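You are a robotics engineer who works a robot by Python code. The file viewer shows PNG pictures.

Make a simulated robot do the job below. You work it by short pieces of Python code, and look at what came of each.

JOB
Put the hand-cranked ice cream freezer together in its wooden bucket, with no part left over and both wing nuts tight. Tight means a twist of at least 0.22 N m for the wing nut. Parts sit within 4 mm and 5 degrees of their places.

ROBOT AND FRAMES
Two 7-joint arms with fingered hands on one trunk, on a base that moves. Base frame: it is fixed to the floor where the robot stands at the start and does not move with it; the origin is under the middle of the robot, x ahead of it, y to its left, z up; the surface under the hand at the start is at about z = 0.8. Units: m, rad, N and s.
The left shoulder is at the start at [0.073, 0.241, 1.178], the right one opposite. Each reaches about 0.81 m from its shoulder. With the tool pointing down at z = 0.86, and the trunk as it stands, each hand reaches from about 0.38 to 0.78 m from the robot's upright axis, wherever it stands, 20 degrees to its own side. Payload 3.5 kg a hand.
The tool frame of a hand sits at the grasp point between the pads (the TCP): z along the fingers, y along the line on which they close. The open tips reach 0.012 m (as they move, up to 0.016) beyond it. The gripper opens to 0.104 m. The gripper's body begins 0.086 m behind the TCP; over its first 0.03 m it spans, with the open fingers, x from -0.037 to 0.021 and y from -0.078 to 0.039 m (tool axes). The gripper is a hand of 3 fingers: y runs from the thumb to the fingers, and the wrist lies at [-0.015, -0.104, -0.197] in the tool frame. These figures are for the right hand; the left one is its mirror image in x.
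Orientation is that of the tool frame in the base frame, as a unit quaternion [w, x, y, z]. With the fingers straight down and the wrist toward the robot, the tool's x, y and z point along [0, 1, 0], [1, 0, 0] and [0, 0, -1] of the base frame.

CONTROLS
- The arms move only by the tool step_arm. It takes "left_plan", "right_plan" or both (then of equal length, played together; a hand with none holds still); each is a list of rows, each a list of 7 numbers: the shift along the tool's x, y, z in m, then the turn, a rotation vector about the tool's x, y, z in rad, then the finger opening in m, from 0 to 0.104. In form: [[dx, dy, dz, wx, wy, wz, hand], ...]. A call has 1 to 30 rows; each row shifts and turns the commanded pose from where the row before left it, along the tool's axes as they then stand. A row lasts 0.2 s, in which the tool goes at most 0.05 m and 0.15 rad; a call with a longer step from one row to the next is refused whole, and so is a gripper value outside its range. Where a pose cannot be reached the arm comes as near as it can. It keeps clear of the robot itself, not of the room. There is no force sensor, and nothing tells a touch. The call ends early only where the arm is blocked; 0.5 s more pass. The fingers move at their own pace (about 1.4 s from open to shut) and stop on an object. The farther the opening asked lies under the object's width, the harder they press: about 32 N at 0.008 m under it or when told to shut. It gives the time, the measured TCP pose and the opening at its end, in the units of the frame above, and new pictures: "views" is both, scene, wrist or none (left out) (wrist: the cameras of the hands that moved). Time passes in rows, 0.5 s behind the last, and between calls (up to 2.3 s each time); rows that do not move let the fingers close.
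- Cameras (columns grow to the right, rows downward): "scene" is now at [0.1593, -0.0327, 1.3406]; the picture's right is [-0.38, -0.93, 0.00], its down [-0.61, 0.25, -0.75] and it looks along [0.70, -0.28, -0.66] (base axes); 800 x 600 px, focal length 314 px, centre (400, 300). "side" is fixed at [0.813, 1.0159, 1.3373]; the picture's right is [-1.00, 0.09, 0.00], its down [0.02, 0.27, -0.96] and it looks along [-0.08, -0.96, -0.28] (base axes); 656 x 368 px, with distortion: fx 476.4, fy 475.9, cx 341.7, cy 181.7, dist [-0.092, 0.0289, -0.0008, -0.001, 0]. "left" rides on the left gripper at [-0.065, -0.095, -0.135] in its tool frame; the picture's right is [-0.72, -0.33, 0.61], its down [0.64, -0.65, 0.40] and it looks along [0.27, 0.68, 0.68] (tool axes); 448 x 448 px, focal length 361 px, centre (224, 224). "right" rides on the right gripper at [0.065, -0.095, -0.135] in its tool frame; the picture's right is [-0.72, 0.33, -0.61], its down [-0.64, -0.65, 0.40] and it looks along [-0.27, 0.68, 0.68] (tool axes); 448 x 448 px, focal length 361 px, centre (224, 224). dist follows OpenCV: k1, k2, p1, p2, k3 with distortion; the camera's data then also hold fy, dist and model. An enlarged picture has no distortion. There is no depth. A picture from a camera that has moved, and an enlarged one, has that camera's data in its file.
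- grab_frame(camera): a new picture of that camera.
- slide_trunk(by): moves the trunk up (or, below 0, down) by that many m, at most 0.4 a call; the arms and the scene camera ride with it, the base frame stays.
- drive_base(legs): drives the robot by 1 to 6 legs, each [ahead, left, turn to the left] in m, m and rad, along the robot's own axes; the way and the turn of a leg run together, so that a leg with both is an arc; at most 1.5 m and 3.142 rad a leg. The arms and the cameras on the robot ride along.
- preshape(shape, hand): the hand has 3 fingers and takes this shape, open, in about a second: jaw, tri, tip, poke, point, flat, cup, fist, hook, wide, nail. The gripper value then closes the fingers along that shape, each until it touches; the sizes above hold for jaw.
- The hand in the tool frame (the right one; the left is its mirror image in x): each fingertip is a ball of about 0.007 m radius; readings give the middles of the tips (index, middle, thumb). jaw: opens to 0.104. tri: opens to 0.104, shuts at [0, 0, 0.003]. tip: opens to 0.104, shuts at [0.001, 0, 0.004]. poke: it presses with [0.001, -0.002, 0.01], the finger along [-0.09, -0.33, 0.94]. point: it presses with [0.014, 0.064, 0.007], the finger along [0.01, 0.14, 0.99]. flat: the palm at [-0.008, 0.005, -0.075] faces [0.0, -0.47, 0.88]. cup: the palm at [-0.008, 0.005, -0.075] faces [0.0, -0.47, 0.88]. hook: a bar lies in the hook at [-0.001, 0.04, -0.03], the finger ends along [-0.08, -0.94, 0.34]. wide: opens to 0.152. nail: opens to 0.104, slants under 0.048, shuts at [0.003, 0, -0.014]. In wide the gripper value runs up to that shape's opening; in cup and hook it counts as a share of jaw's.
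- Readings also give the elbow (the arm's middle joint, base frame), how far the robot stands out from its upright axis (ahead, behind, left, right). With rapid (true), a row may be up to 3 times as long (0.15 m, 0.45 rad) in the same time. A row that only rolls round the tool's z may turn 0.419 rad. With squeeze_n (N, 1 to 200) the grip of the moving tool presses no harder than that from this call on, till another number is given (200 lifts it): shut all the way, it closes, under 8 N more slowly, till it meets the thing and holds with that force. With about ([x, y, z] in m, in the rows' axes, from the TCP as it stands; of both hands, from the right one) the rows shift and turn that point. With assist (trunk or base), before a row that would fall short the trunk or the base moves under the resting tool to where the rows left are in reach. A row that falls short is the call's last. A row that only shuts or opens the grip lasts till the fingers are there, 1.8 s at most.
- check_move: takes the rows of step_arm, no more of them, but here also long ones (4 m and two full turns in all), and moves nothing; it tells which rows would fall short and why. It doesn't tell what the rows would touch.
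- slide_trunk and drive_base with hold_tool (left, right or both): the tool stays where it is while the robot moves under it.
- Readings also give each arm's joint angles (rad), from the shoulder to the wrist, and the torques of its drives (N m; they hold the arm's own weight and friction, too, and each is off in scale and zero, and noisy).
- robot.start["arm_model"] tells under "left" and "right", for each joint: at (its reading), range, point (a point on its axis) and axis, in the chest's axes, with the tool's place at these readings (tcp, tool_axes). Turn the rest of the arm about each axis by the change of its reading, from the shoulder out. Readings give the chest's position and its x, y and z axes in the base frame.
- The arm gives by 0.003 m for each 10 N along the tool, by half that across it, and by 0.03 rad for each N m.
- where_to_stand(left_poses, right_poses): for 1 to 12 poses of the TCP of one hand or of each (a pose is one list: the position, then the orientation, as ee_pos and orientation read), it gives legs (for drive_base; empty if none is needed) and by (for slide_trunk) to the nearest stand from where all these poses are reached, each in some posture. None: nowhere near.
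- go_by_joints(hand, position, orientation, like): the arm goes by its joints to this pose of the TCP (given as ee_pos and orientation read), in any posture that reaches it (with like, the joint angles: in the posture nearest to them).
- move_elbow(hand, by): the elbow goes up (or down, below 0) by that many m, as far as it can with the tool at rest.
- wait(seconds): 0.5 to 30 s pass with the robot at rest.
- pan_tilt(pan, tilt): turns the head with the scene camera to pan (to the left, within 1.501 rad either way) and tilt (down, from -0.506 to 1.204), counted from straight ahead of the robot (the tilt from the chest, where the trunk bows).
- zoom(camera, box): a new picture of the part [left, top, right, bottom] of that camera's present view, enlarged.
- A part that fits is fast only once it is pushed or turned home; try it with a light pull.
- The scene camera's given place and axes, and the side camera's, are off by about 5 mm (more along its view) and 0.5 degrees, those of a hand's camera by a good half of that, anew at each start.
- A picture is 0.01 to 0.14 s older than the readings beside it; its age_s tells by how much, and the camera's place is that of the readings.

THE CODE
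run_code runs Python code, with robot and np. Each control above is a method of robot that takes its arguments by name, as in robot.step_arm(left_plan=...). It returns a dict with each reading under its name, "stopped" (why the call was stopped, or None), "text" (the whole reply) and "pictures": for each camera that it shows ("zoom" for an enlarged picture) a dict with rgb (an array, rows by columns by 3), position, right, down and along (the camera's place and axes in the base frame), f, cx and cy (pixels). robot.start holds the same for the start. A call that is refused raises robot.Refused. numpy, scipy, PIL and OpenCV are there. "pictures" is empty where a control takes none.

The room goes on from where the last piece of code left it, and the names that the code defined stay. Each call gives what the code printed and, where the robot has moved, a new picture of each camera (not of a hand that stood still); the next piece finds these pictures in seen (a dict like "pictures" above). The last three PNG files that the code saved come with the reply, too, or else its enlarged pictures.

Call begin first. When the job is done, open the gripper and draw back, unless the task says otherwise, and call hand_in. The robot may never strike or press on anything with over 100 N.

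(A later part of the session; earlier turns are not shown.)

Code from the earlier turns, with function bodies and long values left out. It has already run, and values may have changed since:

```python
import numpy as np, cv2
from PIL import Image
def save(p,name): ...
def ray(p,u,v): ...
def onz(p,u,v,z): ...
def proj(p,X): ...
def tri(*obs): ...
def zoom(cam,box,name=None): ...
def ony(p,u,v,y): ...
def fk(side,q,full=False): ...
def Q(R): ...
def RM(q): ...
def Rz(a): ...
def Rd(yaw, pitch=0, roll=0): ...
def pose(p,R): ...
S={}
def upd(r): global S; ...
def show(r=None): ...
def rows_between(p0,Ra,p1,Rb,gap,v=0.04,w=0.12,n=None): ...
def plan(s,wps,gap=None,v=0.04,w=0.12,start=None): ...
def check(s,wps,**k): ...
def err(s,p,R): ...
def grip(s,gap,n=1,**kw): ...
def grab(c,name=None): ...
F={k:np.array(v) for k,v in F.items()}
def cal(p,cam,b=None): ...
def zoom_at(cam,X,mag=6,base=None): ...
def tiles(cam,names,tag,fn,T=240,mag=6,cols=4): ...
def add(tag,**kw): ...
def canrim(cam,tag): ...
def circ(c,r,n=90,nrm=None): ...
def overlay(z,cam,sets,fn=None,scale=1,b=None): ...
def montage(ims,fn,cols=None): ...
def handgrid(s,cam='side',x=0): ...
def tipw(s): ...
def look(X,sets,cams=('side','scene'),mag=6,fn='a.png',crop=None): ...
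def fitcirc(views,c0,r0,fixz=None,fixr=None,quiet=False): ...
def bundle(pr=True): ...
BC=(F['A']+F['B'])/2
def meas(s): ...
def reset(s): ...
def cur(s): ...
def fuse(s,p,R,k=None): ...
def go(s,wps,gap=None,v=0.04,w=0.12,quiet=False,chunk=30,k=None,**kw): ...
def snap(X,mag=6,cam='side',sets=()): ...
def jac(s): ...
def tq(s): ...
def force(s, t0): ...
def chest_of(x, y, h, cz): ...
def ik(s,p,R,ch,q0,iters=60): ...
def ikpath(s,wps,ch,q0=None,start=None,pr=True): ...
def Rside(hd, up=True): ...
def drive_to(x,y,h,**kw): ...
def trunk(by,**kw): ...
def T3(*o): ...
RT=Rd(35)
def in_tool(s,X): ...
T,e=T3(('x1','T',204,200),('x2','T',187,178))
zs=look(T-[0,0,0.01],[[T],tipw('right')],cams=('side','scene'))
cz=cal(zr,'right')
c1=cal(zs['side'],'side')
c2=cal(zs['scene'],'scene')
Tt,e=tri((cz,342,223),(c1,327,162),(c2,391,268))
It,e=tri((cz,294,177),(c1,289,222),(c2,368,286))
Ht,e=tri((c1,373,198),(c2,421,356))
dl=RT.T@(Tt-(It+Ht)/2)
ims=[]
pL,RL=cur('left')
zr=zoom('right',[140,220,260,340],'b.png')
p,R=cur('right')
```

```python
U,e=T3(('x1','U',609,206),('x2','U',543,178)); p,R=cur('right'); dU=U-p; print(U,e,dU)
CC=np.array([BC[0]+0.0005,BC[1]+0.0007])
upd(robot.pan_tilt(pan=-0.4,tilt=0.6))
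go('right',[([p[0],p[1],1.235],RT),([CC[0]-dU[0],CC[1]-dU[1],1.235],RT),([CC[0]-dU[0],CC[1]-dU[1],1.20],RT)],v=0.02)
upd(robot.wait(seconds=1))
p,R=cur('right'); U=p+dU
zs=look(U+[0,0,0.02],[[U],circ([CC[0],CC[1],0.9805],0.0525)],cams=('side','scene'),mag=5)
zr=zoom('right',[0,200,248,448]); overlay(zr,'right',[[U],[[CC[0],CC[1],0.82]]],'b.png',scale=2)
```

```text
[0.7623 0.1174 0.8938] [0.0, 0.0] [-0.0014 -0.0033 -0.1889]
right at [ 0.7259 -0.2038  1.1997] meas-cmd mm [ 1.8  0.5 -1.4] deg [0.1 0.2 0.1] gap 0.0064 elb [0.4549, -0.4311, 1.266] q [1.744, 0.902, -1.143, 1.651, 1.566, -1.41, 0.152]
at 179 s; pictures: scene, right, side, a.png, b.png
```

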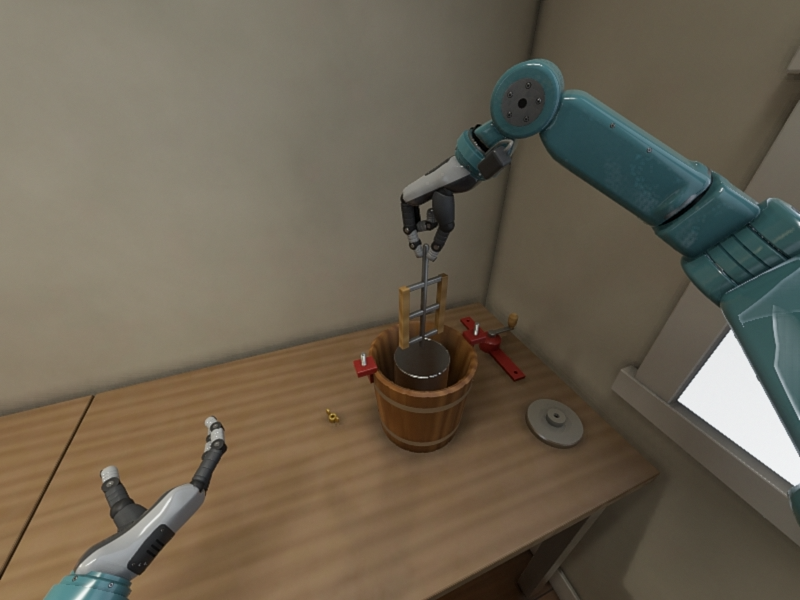

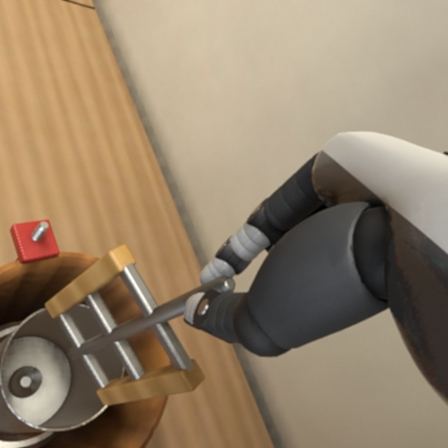

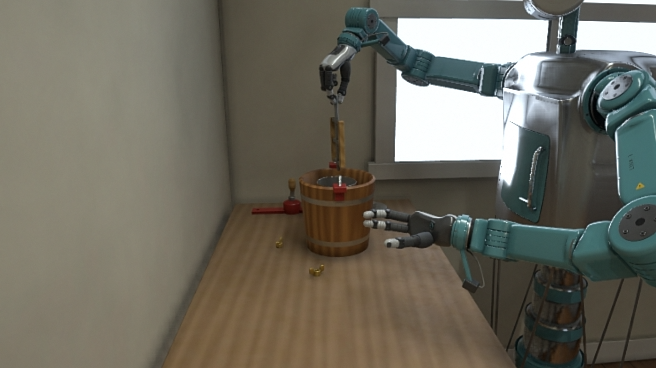

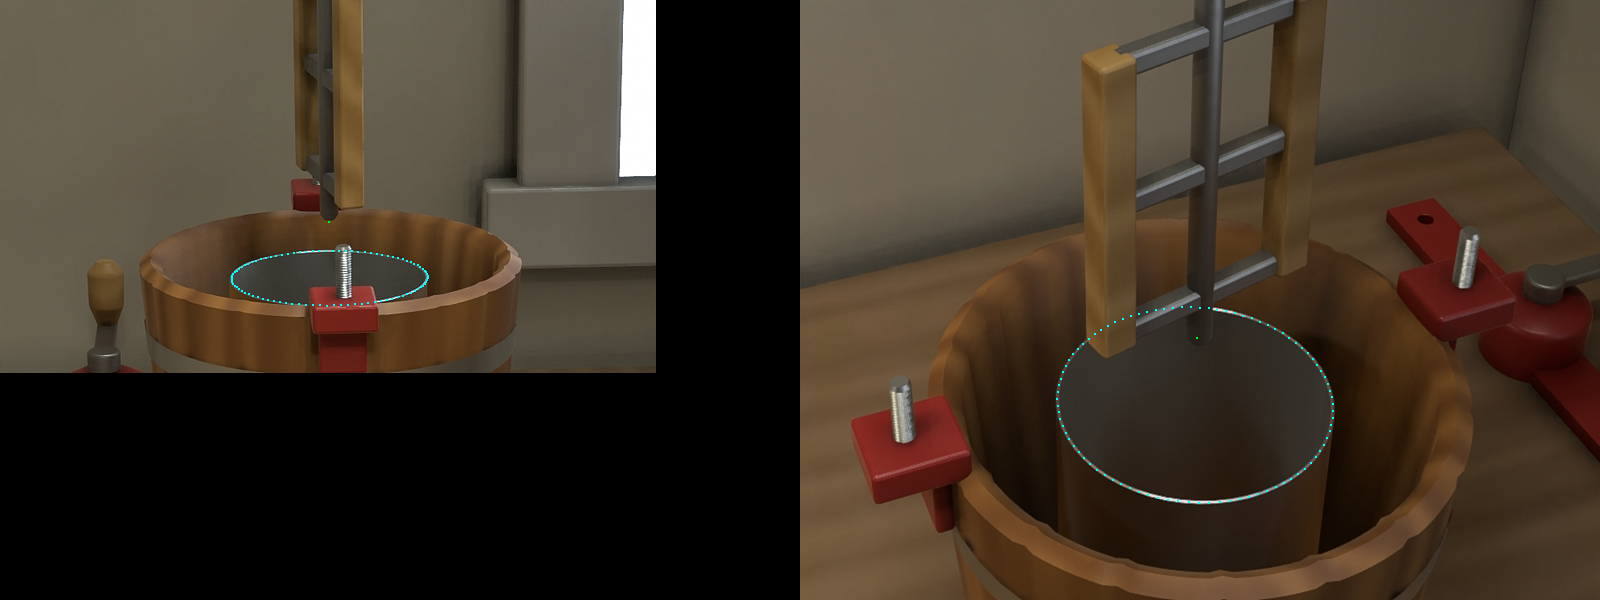

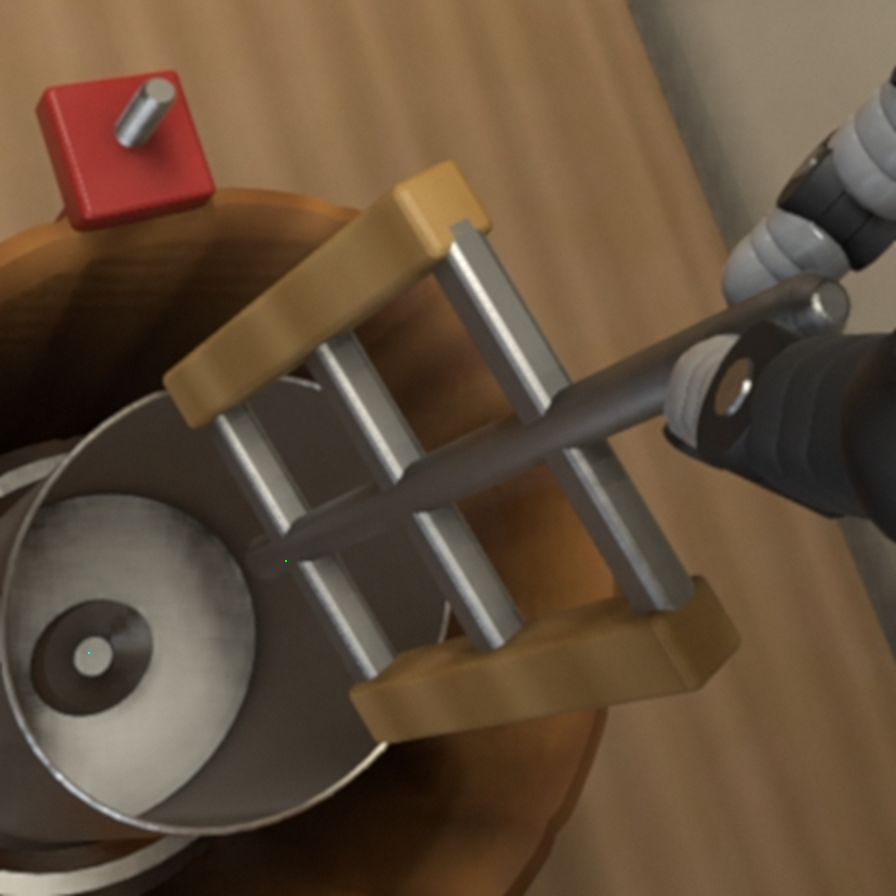

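```python
x0,y0=CC[0]-dU[0],CC[1]-dU[1]+0.0005
go('right',[([x0,y0,1.15],RT)],v=0.008)
ims=[]; snap([CC[0],CC[1],1.0],mag=5,cam='scene')
go('right',[([x0-0.0005,y0-0.0015,1.06],RT),([x0-0.0005,y0-0.002,1.03],RT)],v=0.01)
snap([CC[0],CC[1],1.0],mag=5,cam='scene'); montage(ims,'a.png')
zr=zoom('right',[0,200,248,448],'b.png')
```

```text
right at [ 0.7259 -0.2032  1.1502] meas-cmd mm [1.8 1.  0.9] deg [0.2 0.2 0.1] gap 0.0069 elb [0.4458, -0.4415, 1.2419] q [1.634, 0.949, -1.161, 1.738, 1.506, -1.312, 0.173]
right at [ 0.7249 -0.2056  1.0302] meas-cmd mm [-0.8 -1.2  1. ] deg [0.2 0.3 0.1] gap 0.0 elb [0.4304, -0.4491, 1.1997] q [1.393, 1.011, -1.248, 1.808, 1.346, -1.051, 0.176]
at 187 s; pictures: scene, right, side, a.png, b.png
```

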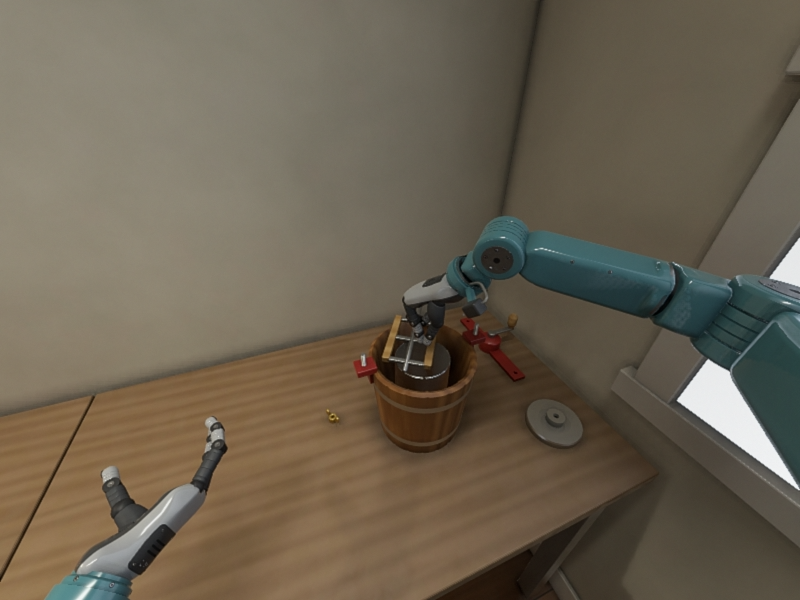

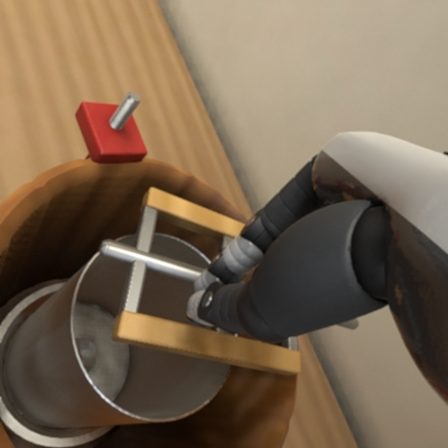

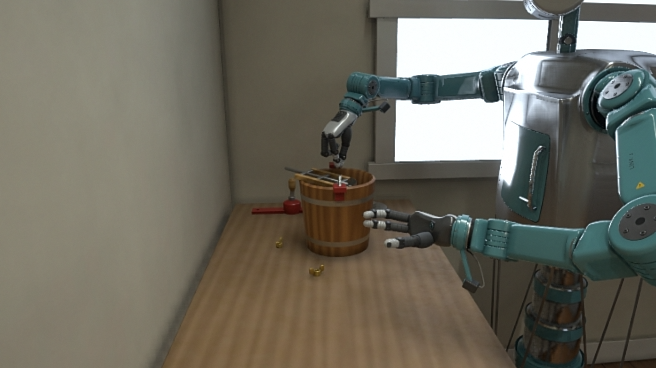

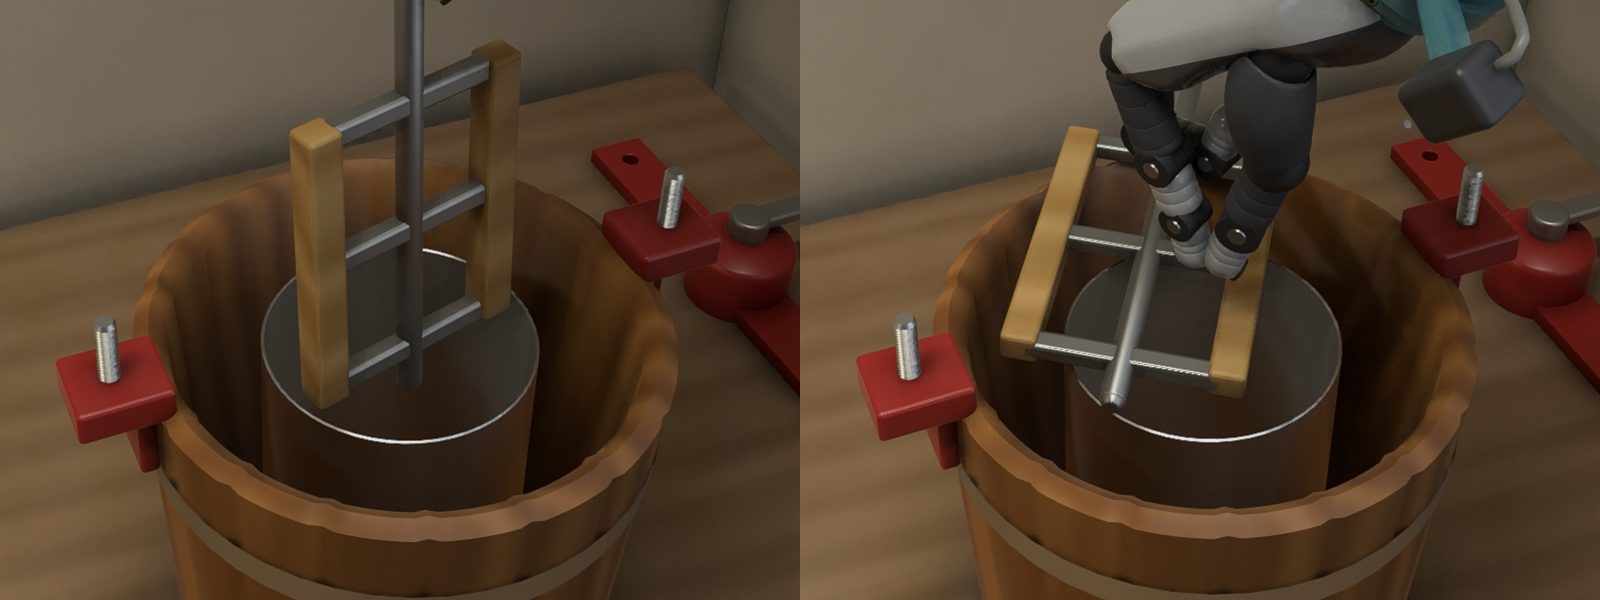

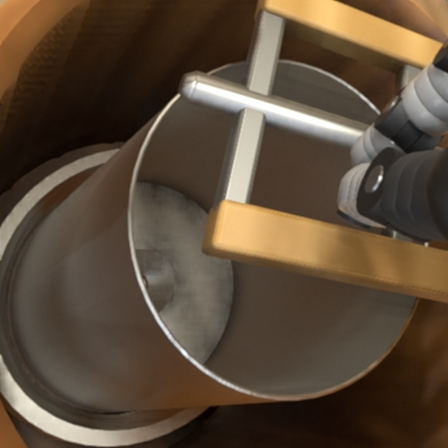

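```python
p,R=cur('right')
go('right',[(p+[0,0,0.04],RT),(p+[0.0,-0.03,0.13],Rd(20))],v=0.015)
upd(robot.wait(seconds=2))
X=np.array([0.77,-0.2,1.0])
zsd=zoom_at('side',X,mag=5); zsc=zoom_at('scene',X,mag=5); zr=grab('right')
Image.fromarray(zsd['rgb'].astype(np.uint8)).resize((1312,746),Image.BICUBIC).save('a.png'); save(zsc,'b.png')
```

```text
right at [ 0.7246 -0.2355  1.1603] meas-cmd mm [-1.4  0.5  0.6] deg [ 0.2 -0.1  0.1] gap 0.0 elb [0.4304, -0.4519, 1.2514] q [1.653, 1.016, -1.161, 1.806, 1.388, -1.367, 0.428]
at 194 s; pictures: scene, right, side, a.png, b.png
```

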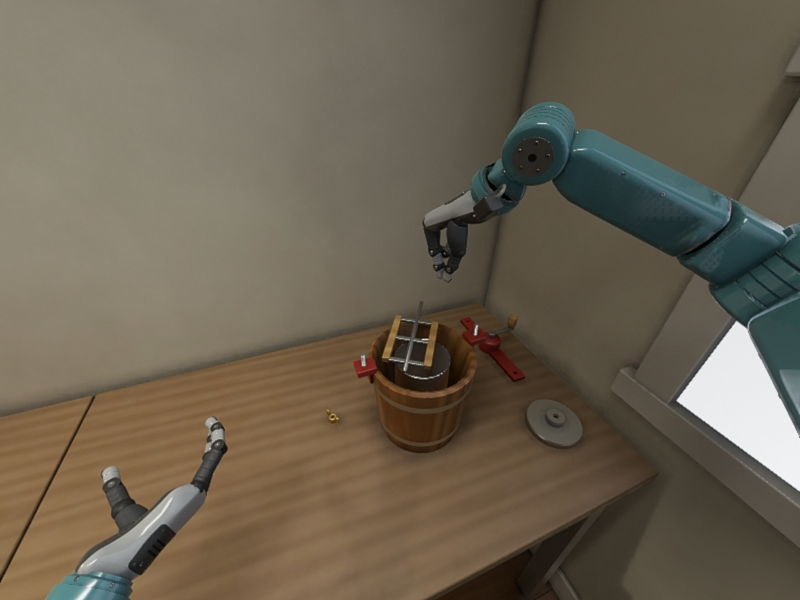

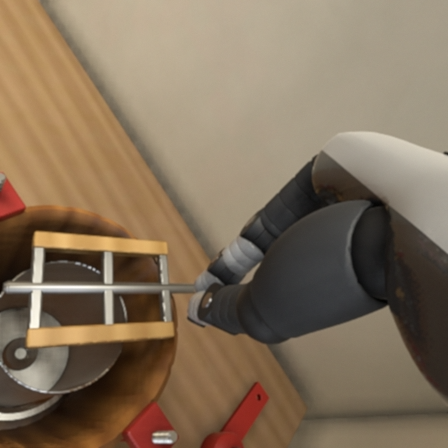

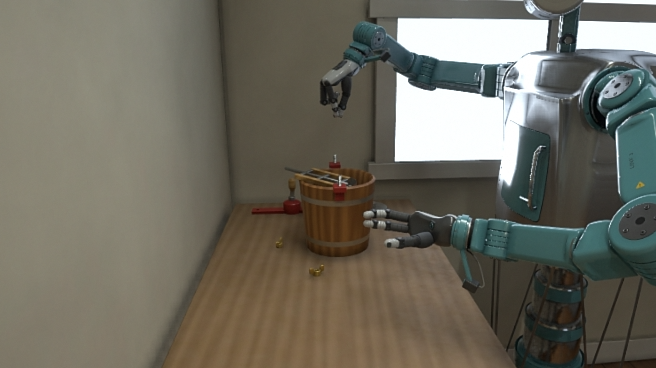

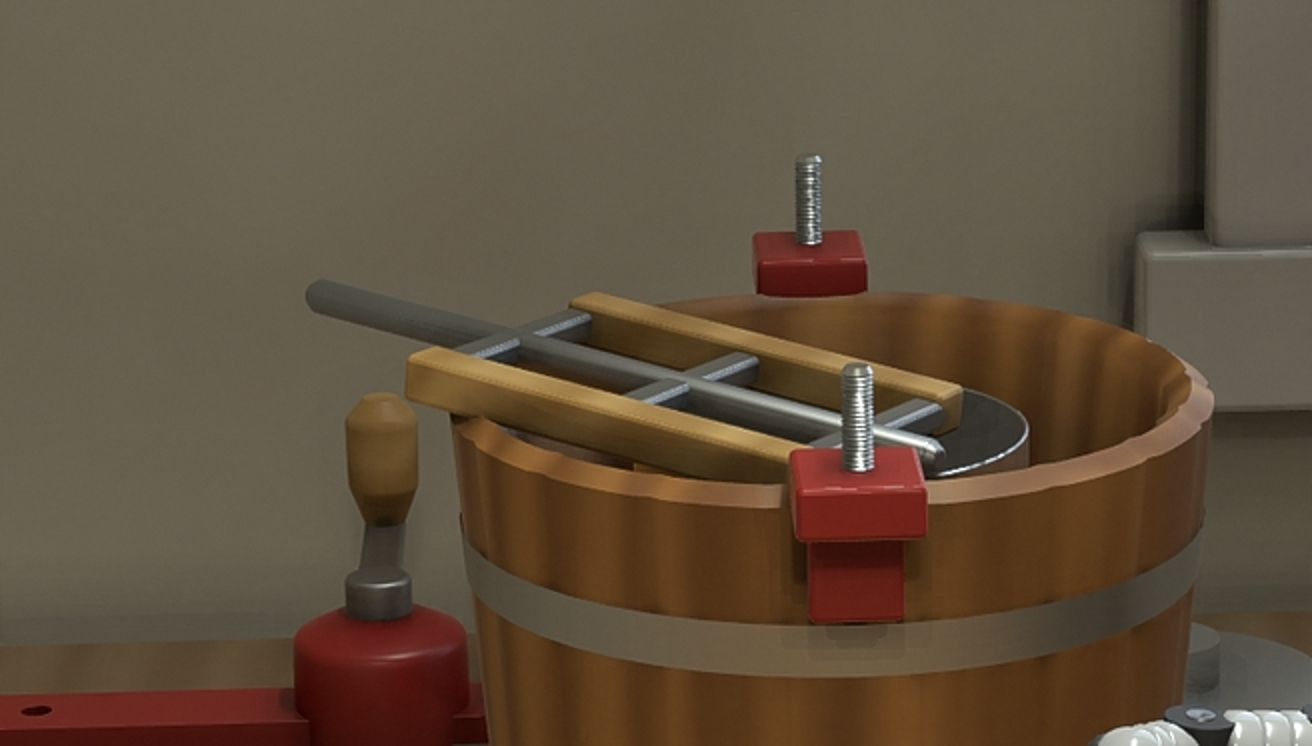

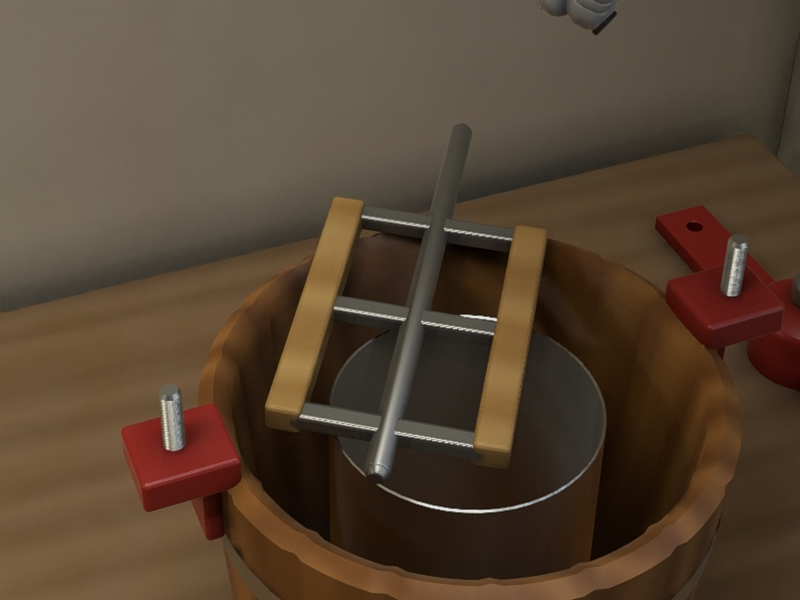

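```python
c1=cal(zsd,'side'); c2=cal(zsc,'scene')
def t2(a,b): 
    X,e=tri((c1,a[0]/2,a[1]/2),(c2,b[0],b[1])); print(X,e); return X
DL=t2((309,294),(462,128)); DS=t2((936,455),(376,473))
q1=t2((406,357),(333,198)); q2=t2((597,292),(547,228)); q3=t2((963,385),(512,452))
sa=t2((857,368),(169,391)); sb=t2((809,157),(738,240)); print(F['A'],F['B'])
dd=(DL-DS); print(np.linalg.norm(dd)); dd/=np.linalg.norm(dd); print(dd,np.degrees(np.arctan2(dd[1],dd[0])),np.degrees(np.arcsin(dd[2])))
print('frame cross',(q1-q2)/np.linalg.norm(q1-q2))
fitcirc([(zsc,'scene',[(606,420),(480,510),(331,400),(480,316),(380,485)])],[CC[0],CC[1],0.98],0.0525,fixr=0.0525,fixz=0.9805)
go('left',[([0.72,0.25,1.08],Rd(-20,5))],v=0.03,w=0.1)
drive_to(0.2,0.0,0.3); show()
upd(robot.pan_tilt(pan=-0.7,tilt=0.6))
```

```text
[ 0.8643 -0.2725  1.0048] [0.0003, 0.0003]
[ 0.7004 -0.1604  0.9864] [0.0, 0.0]
[ 0.8365 -0.198   1.0059] [0.0006, 0.0006]
[ 0.7847 -0.2739  1.0033] [0.0003, 0.0003]
[ 0.688  -0.2086  0.9909] [0.0007, 0.0007]
[ 0.726  -0.0934  1.0289] [0.0001, 0.0001]
[ 0.7215 -0.3217  1.0292] [0.0001, 0.0001]
[ 0.7259 -0.0937  1.029 ] [ 0.7214 -0.322   1.0293]
0.19940941705645104
[ 0.8215 -0.5627  0.0923] -34.406619213425344 5.295466480895424
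frame cross [0.5635 0.8256 0.0283]
circle [ 0.7239 -0.2086  0.9805  0.0525] rms px 0.48
left at [0.7194 0.2499 1.0801] meas-cmd mm [-3.1 -0.5  0.7] deg [-0.  -0.  -0.1] gap 0.0939 elb [0.4332, 0.5041, 1.1764] q [1.258, 0.956, -0.955, 2.007, 1.056, -1.299, 0.593]
drive took 2.3
left [0.6341 0.3629 1.0809] [0.034 0.726 0.686 0.031] gap 0.0939 q [ 1.255  0.958 -0.955  2.009  1.054 -1.293  0.593] elb [0.2901, 0.5265, 1.178]
right [ 0.7817 -0.1001  1.1612] [0.    0.446 0.895 0.002] gap 0.0 q [ 1.656  1.012 -1.159  1.803  1.389 -1.37   0.426] elb [0.5654, -0.3927, 1.2484]
base [0.1974, -0.002, 0.297] out [0.598, 0.24, 0.548, 0.555] chest [0.2325, 0.0117, 1.242] [0.9524, 0.2879, -0.1] t 202.3
at 204 s; pictures: scene, right, left, side
```

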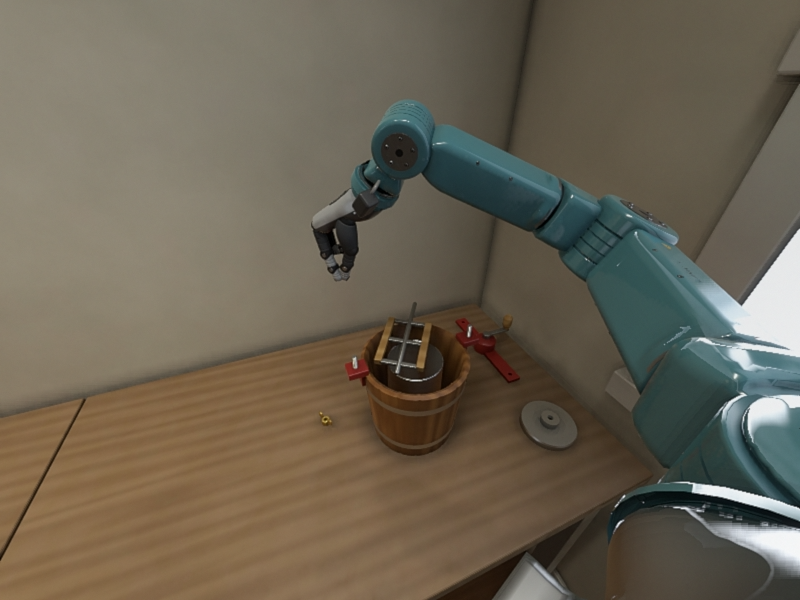

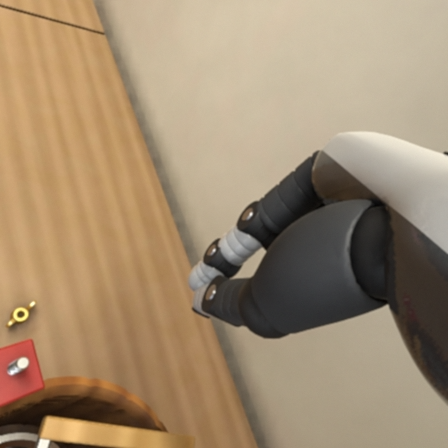

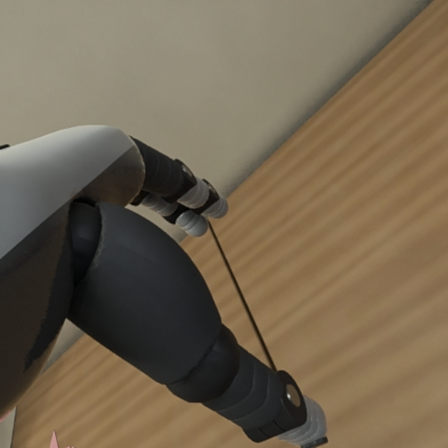

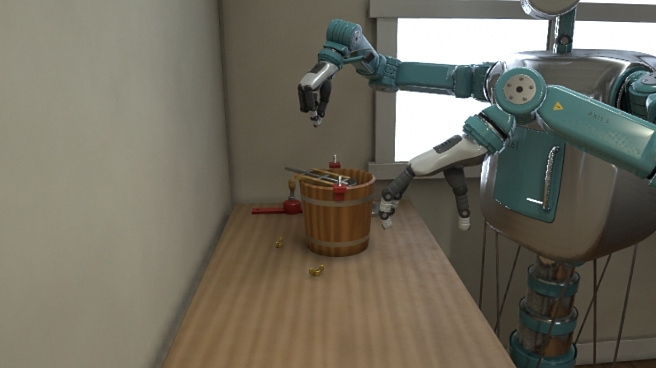

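```python
RT=Rd(55.6); P=DL-0.018*dd; PG=P+[0,0,0.0035]
piv=DS+0.022*dd
check('right',[(PG+[0,0,0.08],RT),(PG,RT),(piv+[0.09,-0.06,0.13],RT),(piv+[0,0,0.19],RT),([CC[0],CC[1],1.2],RT),([CC[0],CC[1],1.0],RT)])
grip('right',0.035,n=2,squeeze_n=12)
go('right',[(PG+[0,0,0.08],RT),(PG+[0,0,0.03],RT)],v=0.025,chunk=4)
go('right',[(PG,RT)],v=0.008)
grip('right',0.022,n=3)
zs=look(P,[[DL,P],tipw('right')],cams=('side','scene'))
zr=zoom('right',[140,220,260,340],'b.png')
```

```text
every row is in reach
right fingertips at the last pose, as now bent (base frame): [[0.721, -0.201, 0.996], [0.731, -0.214, 1.059], [0.723, -0.211, 0.997]]
right gap 0.0335 tips [[0.0005, 0.0253, 0.0047], [-0.0086, -0.0052, -0.0468], [0.0004, -0.0253, 0.0025]] pos [0.7817, -0.0999, 1.1612]
right at [ 0.8495 -0.2629  1.0366] meas-cmd mm [ 0.  -1.  -0.1] deg [-0.1 -0.1  0.1] gap 0.0335 elb [0.5315, -0.4256, 1.2077] q [1.33, 1.157, -1.094, 1.257, 1.78, -1.161, -0.679]
right at [ 0.8502 -0.2626  1.0071] meas-cmd mm [ 2.  -0.6  1.1] deg [-0.1 -0.1  0.1] gap 0.0335 elb [0.531, -0.4234, 1.1962] q [1.269, 1.147, -1.094, 1.239, 1.789, -1.103, -0.717]
right gap 0.0222 tips [[0.0001, 0.0181, 0.0041], [-0.0085, -0.0026, -0.0467], [-0.0006, -0.0173, 0.0037]] pos [0.8515, -0.2629, 1.008]
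at 214 s; pictures: scene, right, side, a.png, b.png
```

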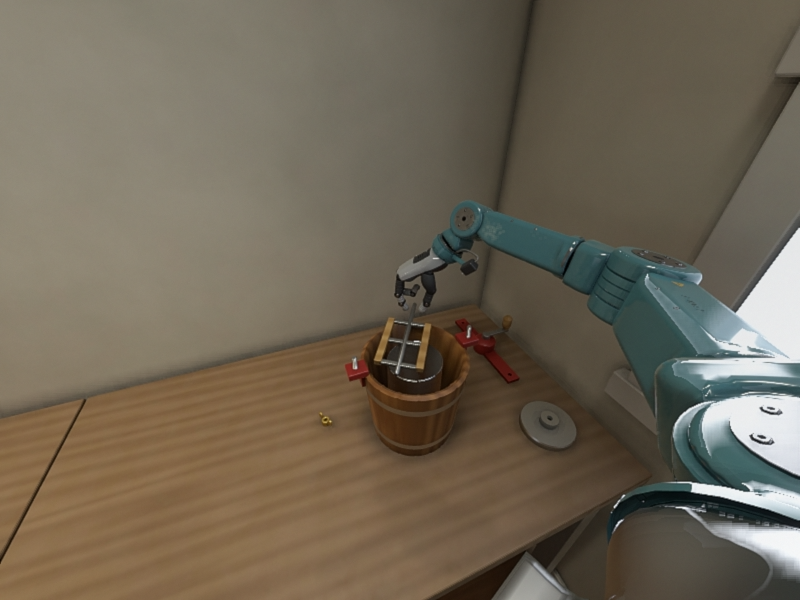

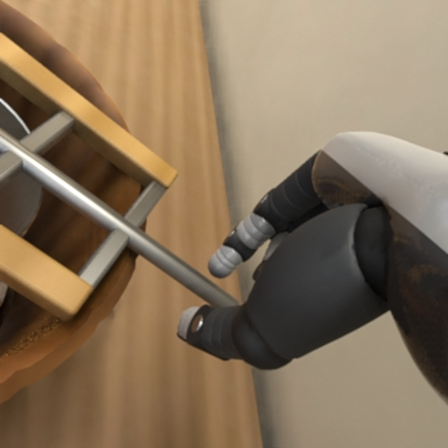

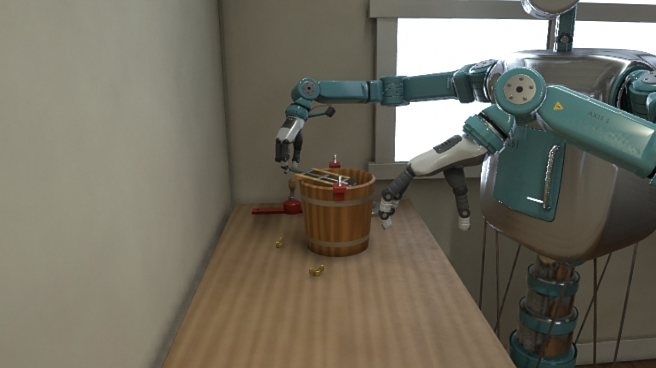

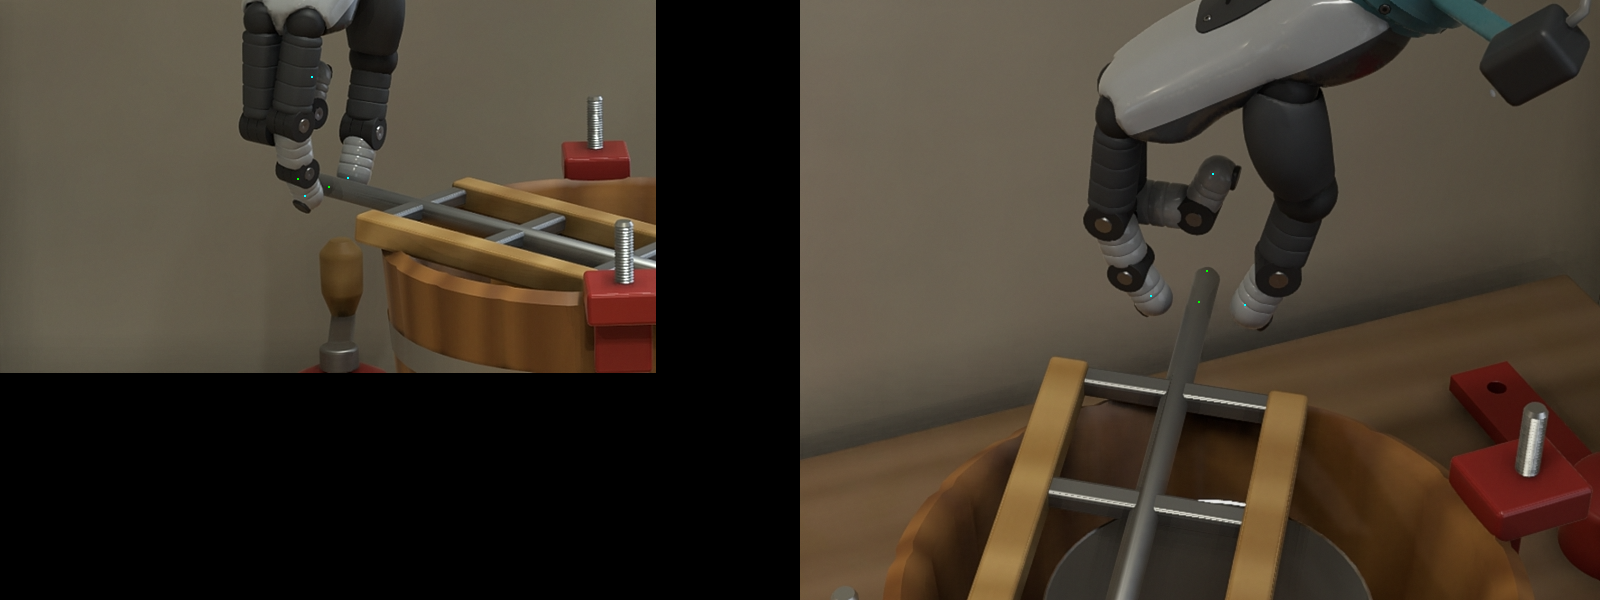

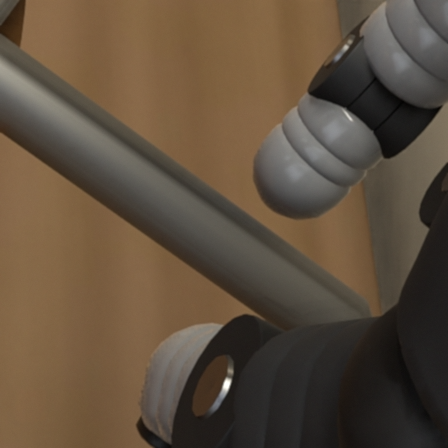

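```python
cz=cal(zr,'right'); c1=cal(zs['side'],'side'); c2=cal(zs['scene'],'scene')
It,e=tri((cz,296,176),(c1,308,194),(c2,354,298)); print('index',It,e)
Ht,e=tri((c1,353,174),(c2,450,306)); print('thumb',Ht,e)
M=(It+Ht)/2; Pn=DL+dd*((M-DL)@dd); print('along',(DL-M)@dd,'offset to shaft (tool axes)',RT.T@(Pn-M))
print(proj(cz,np.array([DL,P,P-0.02*dd])))
```

```text
index [ 0.8594 -0.2492  1.003 ] [0.0008, 0.0007, 0.0011]
thumb [ 0.8386 -0.2778  1.0049] [0.0004, 0.0004]
along 0.01773775438186299 offset to shaft (tool axes) [-0.0001  0.0012  0.0007]
[[355.162  334.2674]
 [250.4017 258.7341]
 [128.6214 170.9292]]
at 214 s; pictures: none, as the robot has not moved
```

```python
go('right',[(cur('right')[0]+RT@np.array([0,0.001,0.0008]),RT)],v=0.004)
grip('right',0.0,n=4,squeeze_n=12)
p0=cur('right')[0]; hdir=np.array([dd[0],dd[1],0]); hdir/=np.linalg.norm(hdir)
pv=p0-0.160*dd; a0=np.arcsin(dd[2])
def arcp(ang):
    a_=np.radians(ang); r_=0.160+0.010*(a_-a0)/(np.pi/2-a0)
    return pv+r_*(np.cos(a_)*hdir+np.sin(a_)*np.array([0,0,1]))
ims=[]
if S['right_finger_gap']>0.004:
    go('right',[(arcp(12),RT)],v=0.004); print(S['right_fingertips']); snap([0.78,-0.21,1.04],mag=4,cam='scene')
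    if S['right_finger_gap']>0.004:
        go('right',[(arcp(x),RT) for x in (18,24,30,35)],v=0.008); print(S['right_fingertips']); snap([0.78,-0.21,1.04],mag=4,cam='scene')
    montage(ims,'a.png')
zr=zoom('right',[140,220,260,340],'b.png')
```

```text
right at [ 0.8509 -0.2616  1.0063] meas-cmd mm [0.6 0.8 0.3] deg [-0.  -0.1  0.1] gap 0.0218 elb [0.5322, -0.4256, 1.197] q [1.267, 1.143, -1.096, 1.237, 1.787, -1.101, -0.716]
right gap 0.008 tips [[0.0005, 0.0101, 0.0034], [-0.0084, -0.0026, -0.0575], [0.001, -0.0084, 0.0017]] pos [0.8512, -0.261, 1.0063]
right at [ 0.849  -0.2607  1.0246] meas-cmd mm [-0.9 -1.1 -1.9] deg [0.2 0.2 0.1] gap 0.0081 elb [0.5365, -0.4307, 1.2014] q [1.297, 1.148, -1.084, 1.251, 1.78, -1.143, -0.688]
[[0.0005, 0.0101, 0.0034], [-0.0084, -0.0033, -0.0576], [0.001, -0.0084, 0.0017]]
right at [ 0.8299 -0.247   1.0854] meas-cmd mm [-0.2  1.5  0.1] deg [0.2 0.2 0.1] gap 0.0085 elb [0.5257, -0.4335, 1.2206] q [1.393, 1.192, -1.042, 1.389, 1.744, -1.257, -0.536]
[[0.0005, 0.0101, 0.0034], [-0.0084, -0.0033, -0.0576], [0.001, -0.0084, 0.0017]]
at 223 s; pictures: scene, right, side, a.png, b.png
```

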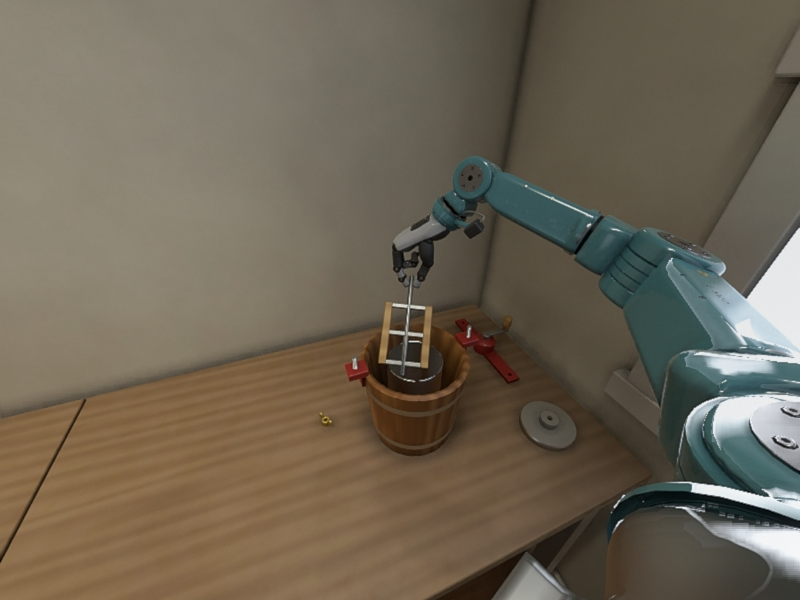

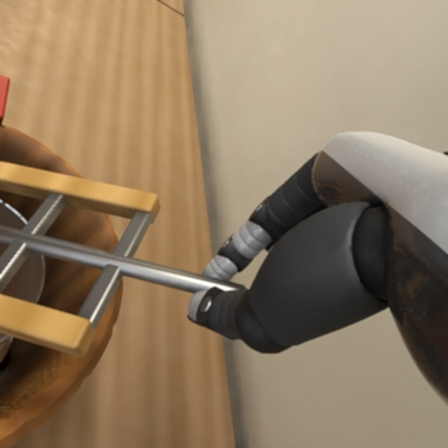

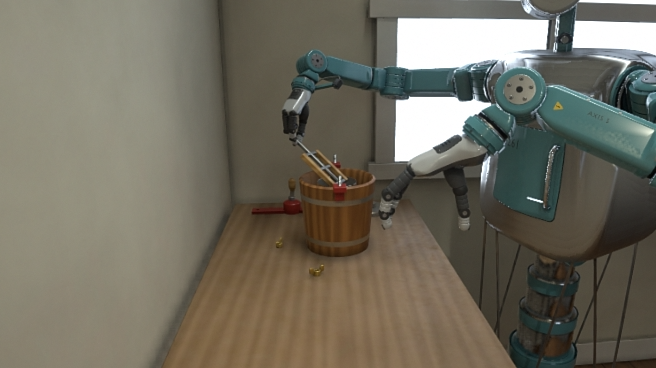

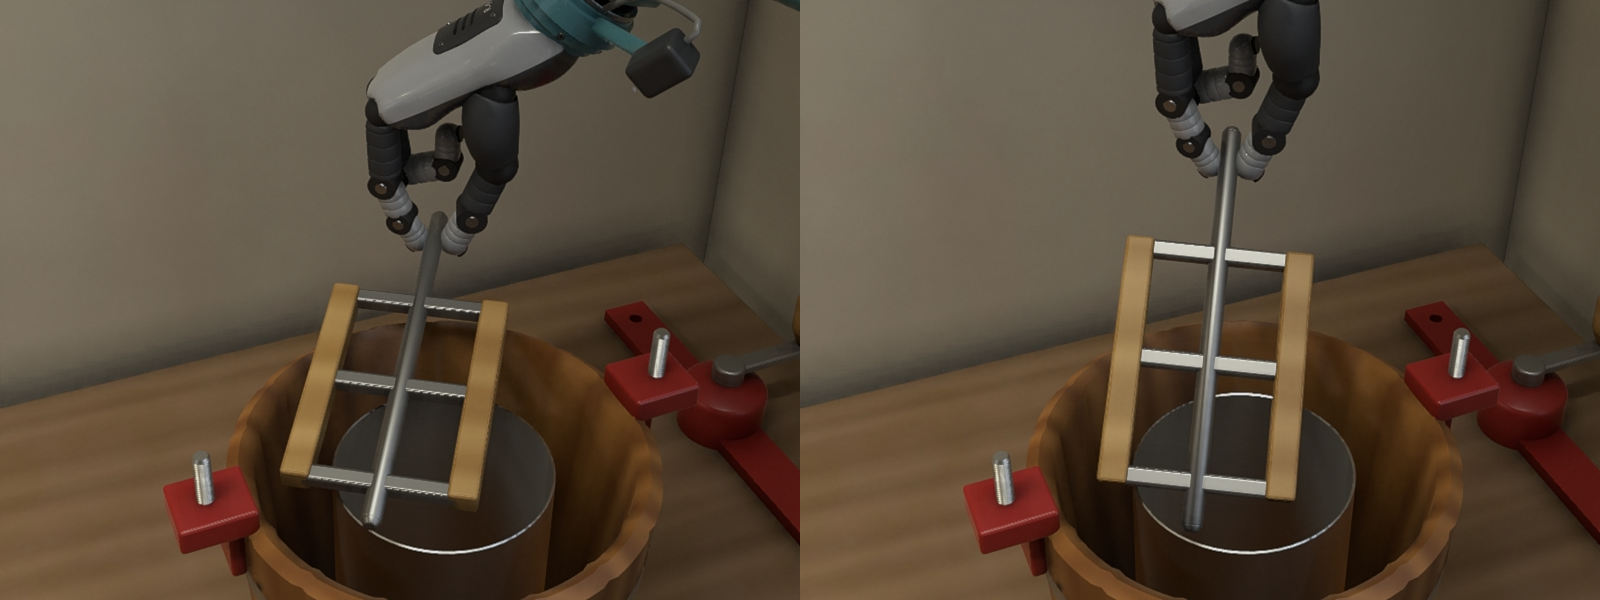

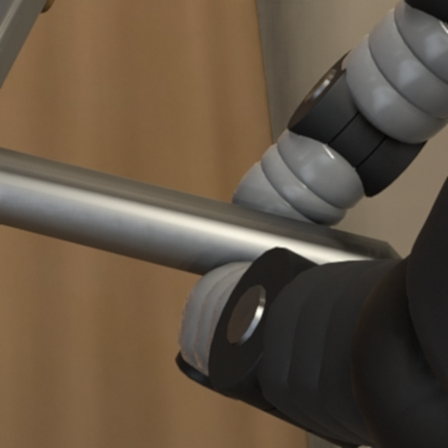

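```python
ims=[]
go('right',[(arcp(x),RT) for x in (42,48,54,60)],v=0.008); snap([0.75,-0.2,1.06],mag=4,cam='scene')
if S['right_finger_gap']>0.004:
    go('right',[(arcp(x)+(0.002*(x-60)/10)*np.array([0,0,1]),RT) for x in (66,72,78,84)],v=0.008)
    p=cur('right')[0]; go('right',[(p+[0,0,0.03],RT)],v=0.006)
    snap([0.75,-0.2,1.06],mag=4,cam='scene'); print(S['right_fingertips'])
montage(ims,'a.png')
zsd=zoom_at('side',[0.735,-0.19,1.11],mag=3); Image.fromarray(zsd['rgb'].astype(np.uint8)).resize((1312,746),Image.BICUBIC).save('b.png')
```

```text
right at [ 0.7881 -0.2185  1.1356] meas-cmd mm [ 0.2  0.3 -0.7] deg [0.1 0.1 0.1] gap 0.0002 elb [0.5153, -0.445, 1.2366] q [1.504, 1.257, -1.058, 1.618, 1.742, -1.316, -0.323]
at 229 s; pictures: scene, right, side, a.png, b.png
```

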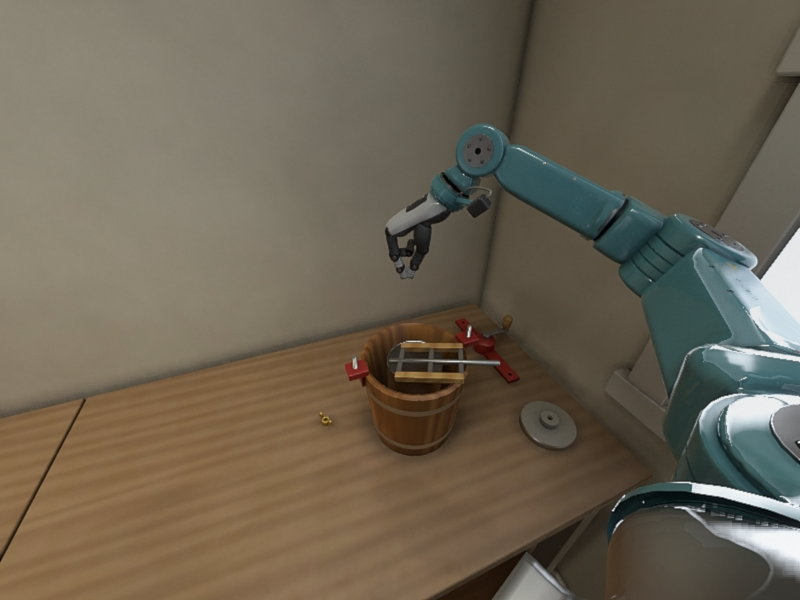

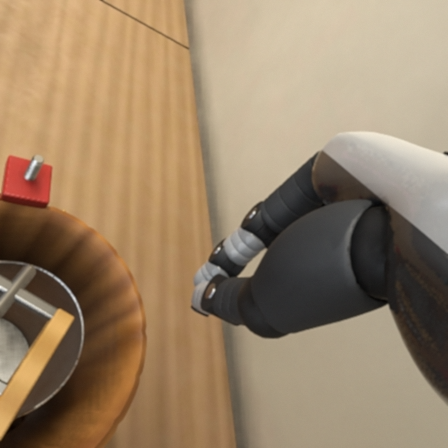

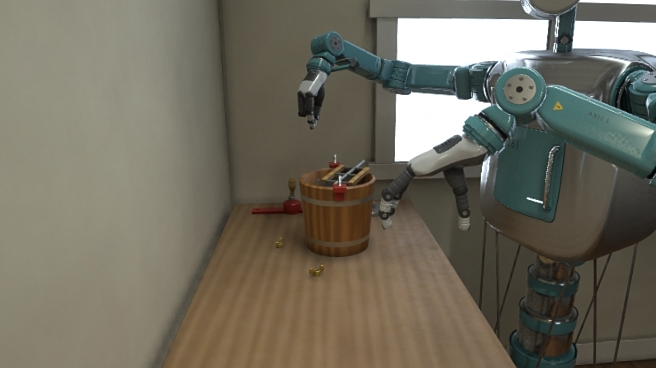

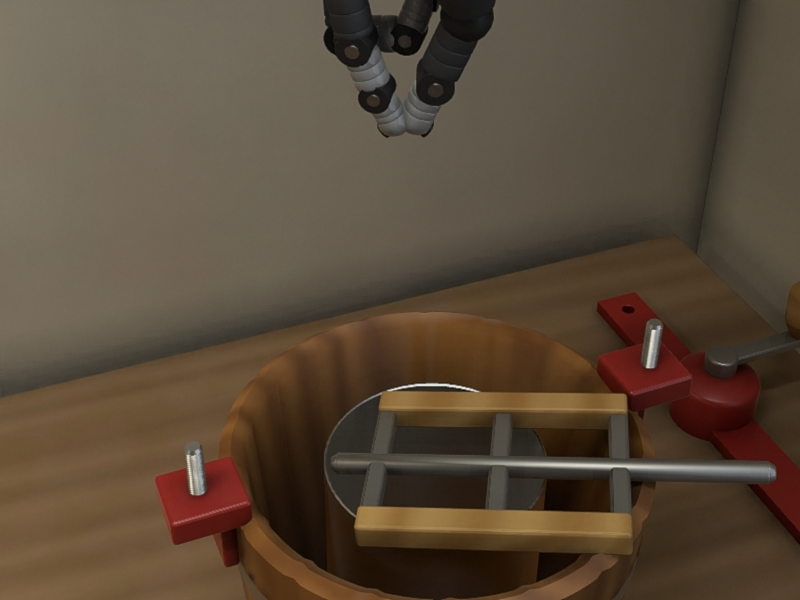

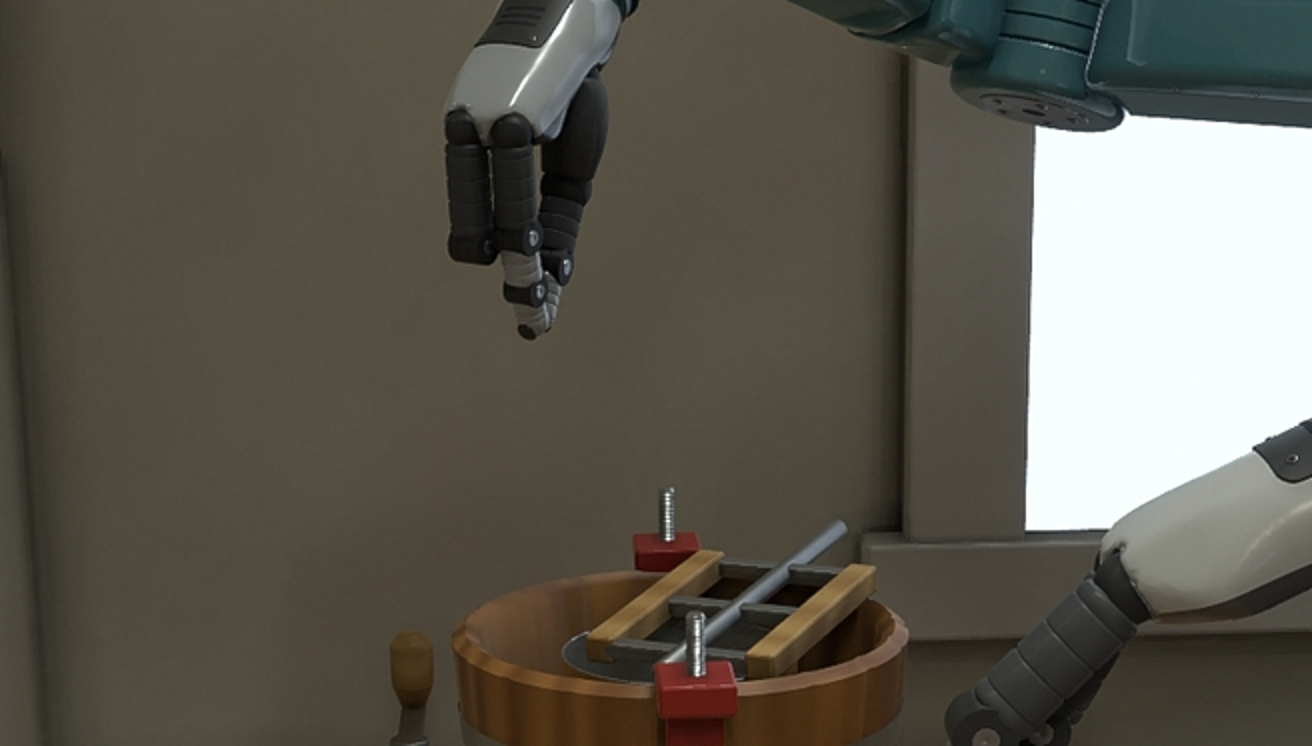

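```python
p,R=cur('right')
go('right',[([0.78,-0.2,1.19],Rd(25))],v=0.025,gap=0.03)
upd(robot.wait(seconds=1))
X=np.array([0.69,-0.25,1.0])
zsd=zoom_at('side',X,mag=6); zsc=zoom_at('scene',X,mag=4.5)
Image.fromarray(zsd['rgb'].astype(np.uint8)).resize((1312,746),Image.BICUBIC).save('a.png'); save(zsc,'b.png')
```

```text
right at [ 0.7801 -0.2002  1.1903] meas-cmd mm [ 0.5 -0.9  1.4] deg [0. 0. 0.] gap 0.0297 elb [0.5248, -0.4359, 1.2526] q [1.649, 1.215, -1.045, 1.819, 1.408, -1.478, 0.431]
at 233 s; pictures: scene, right, side, a.png, b.png
```

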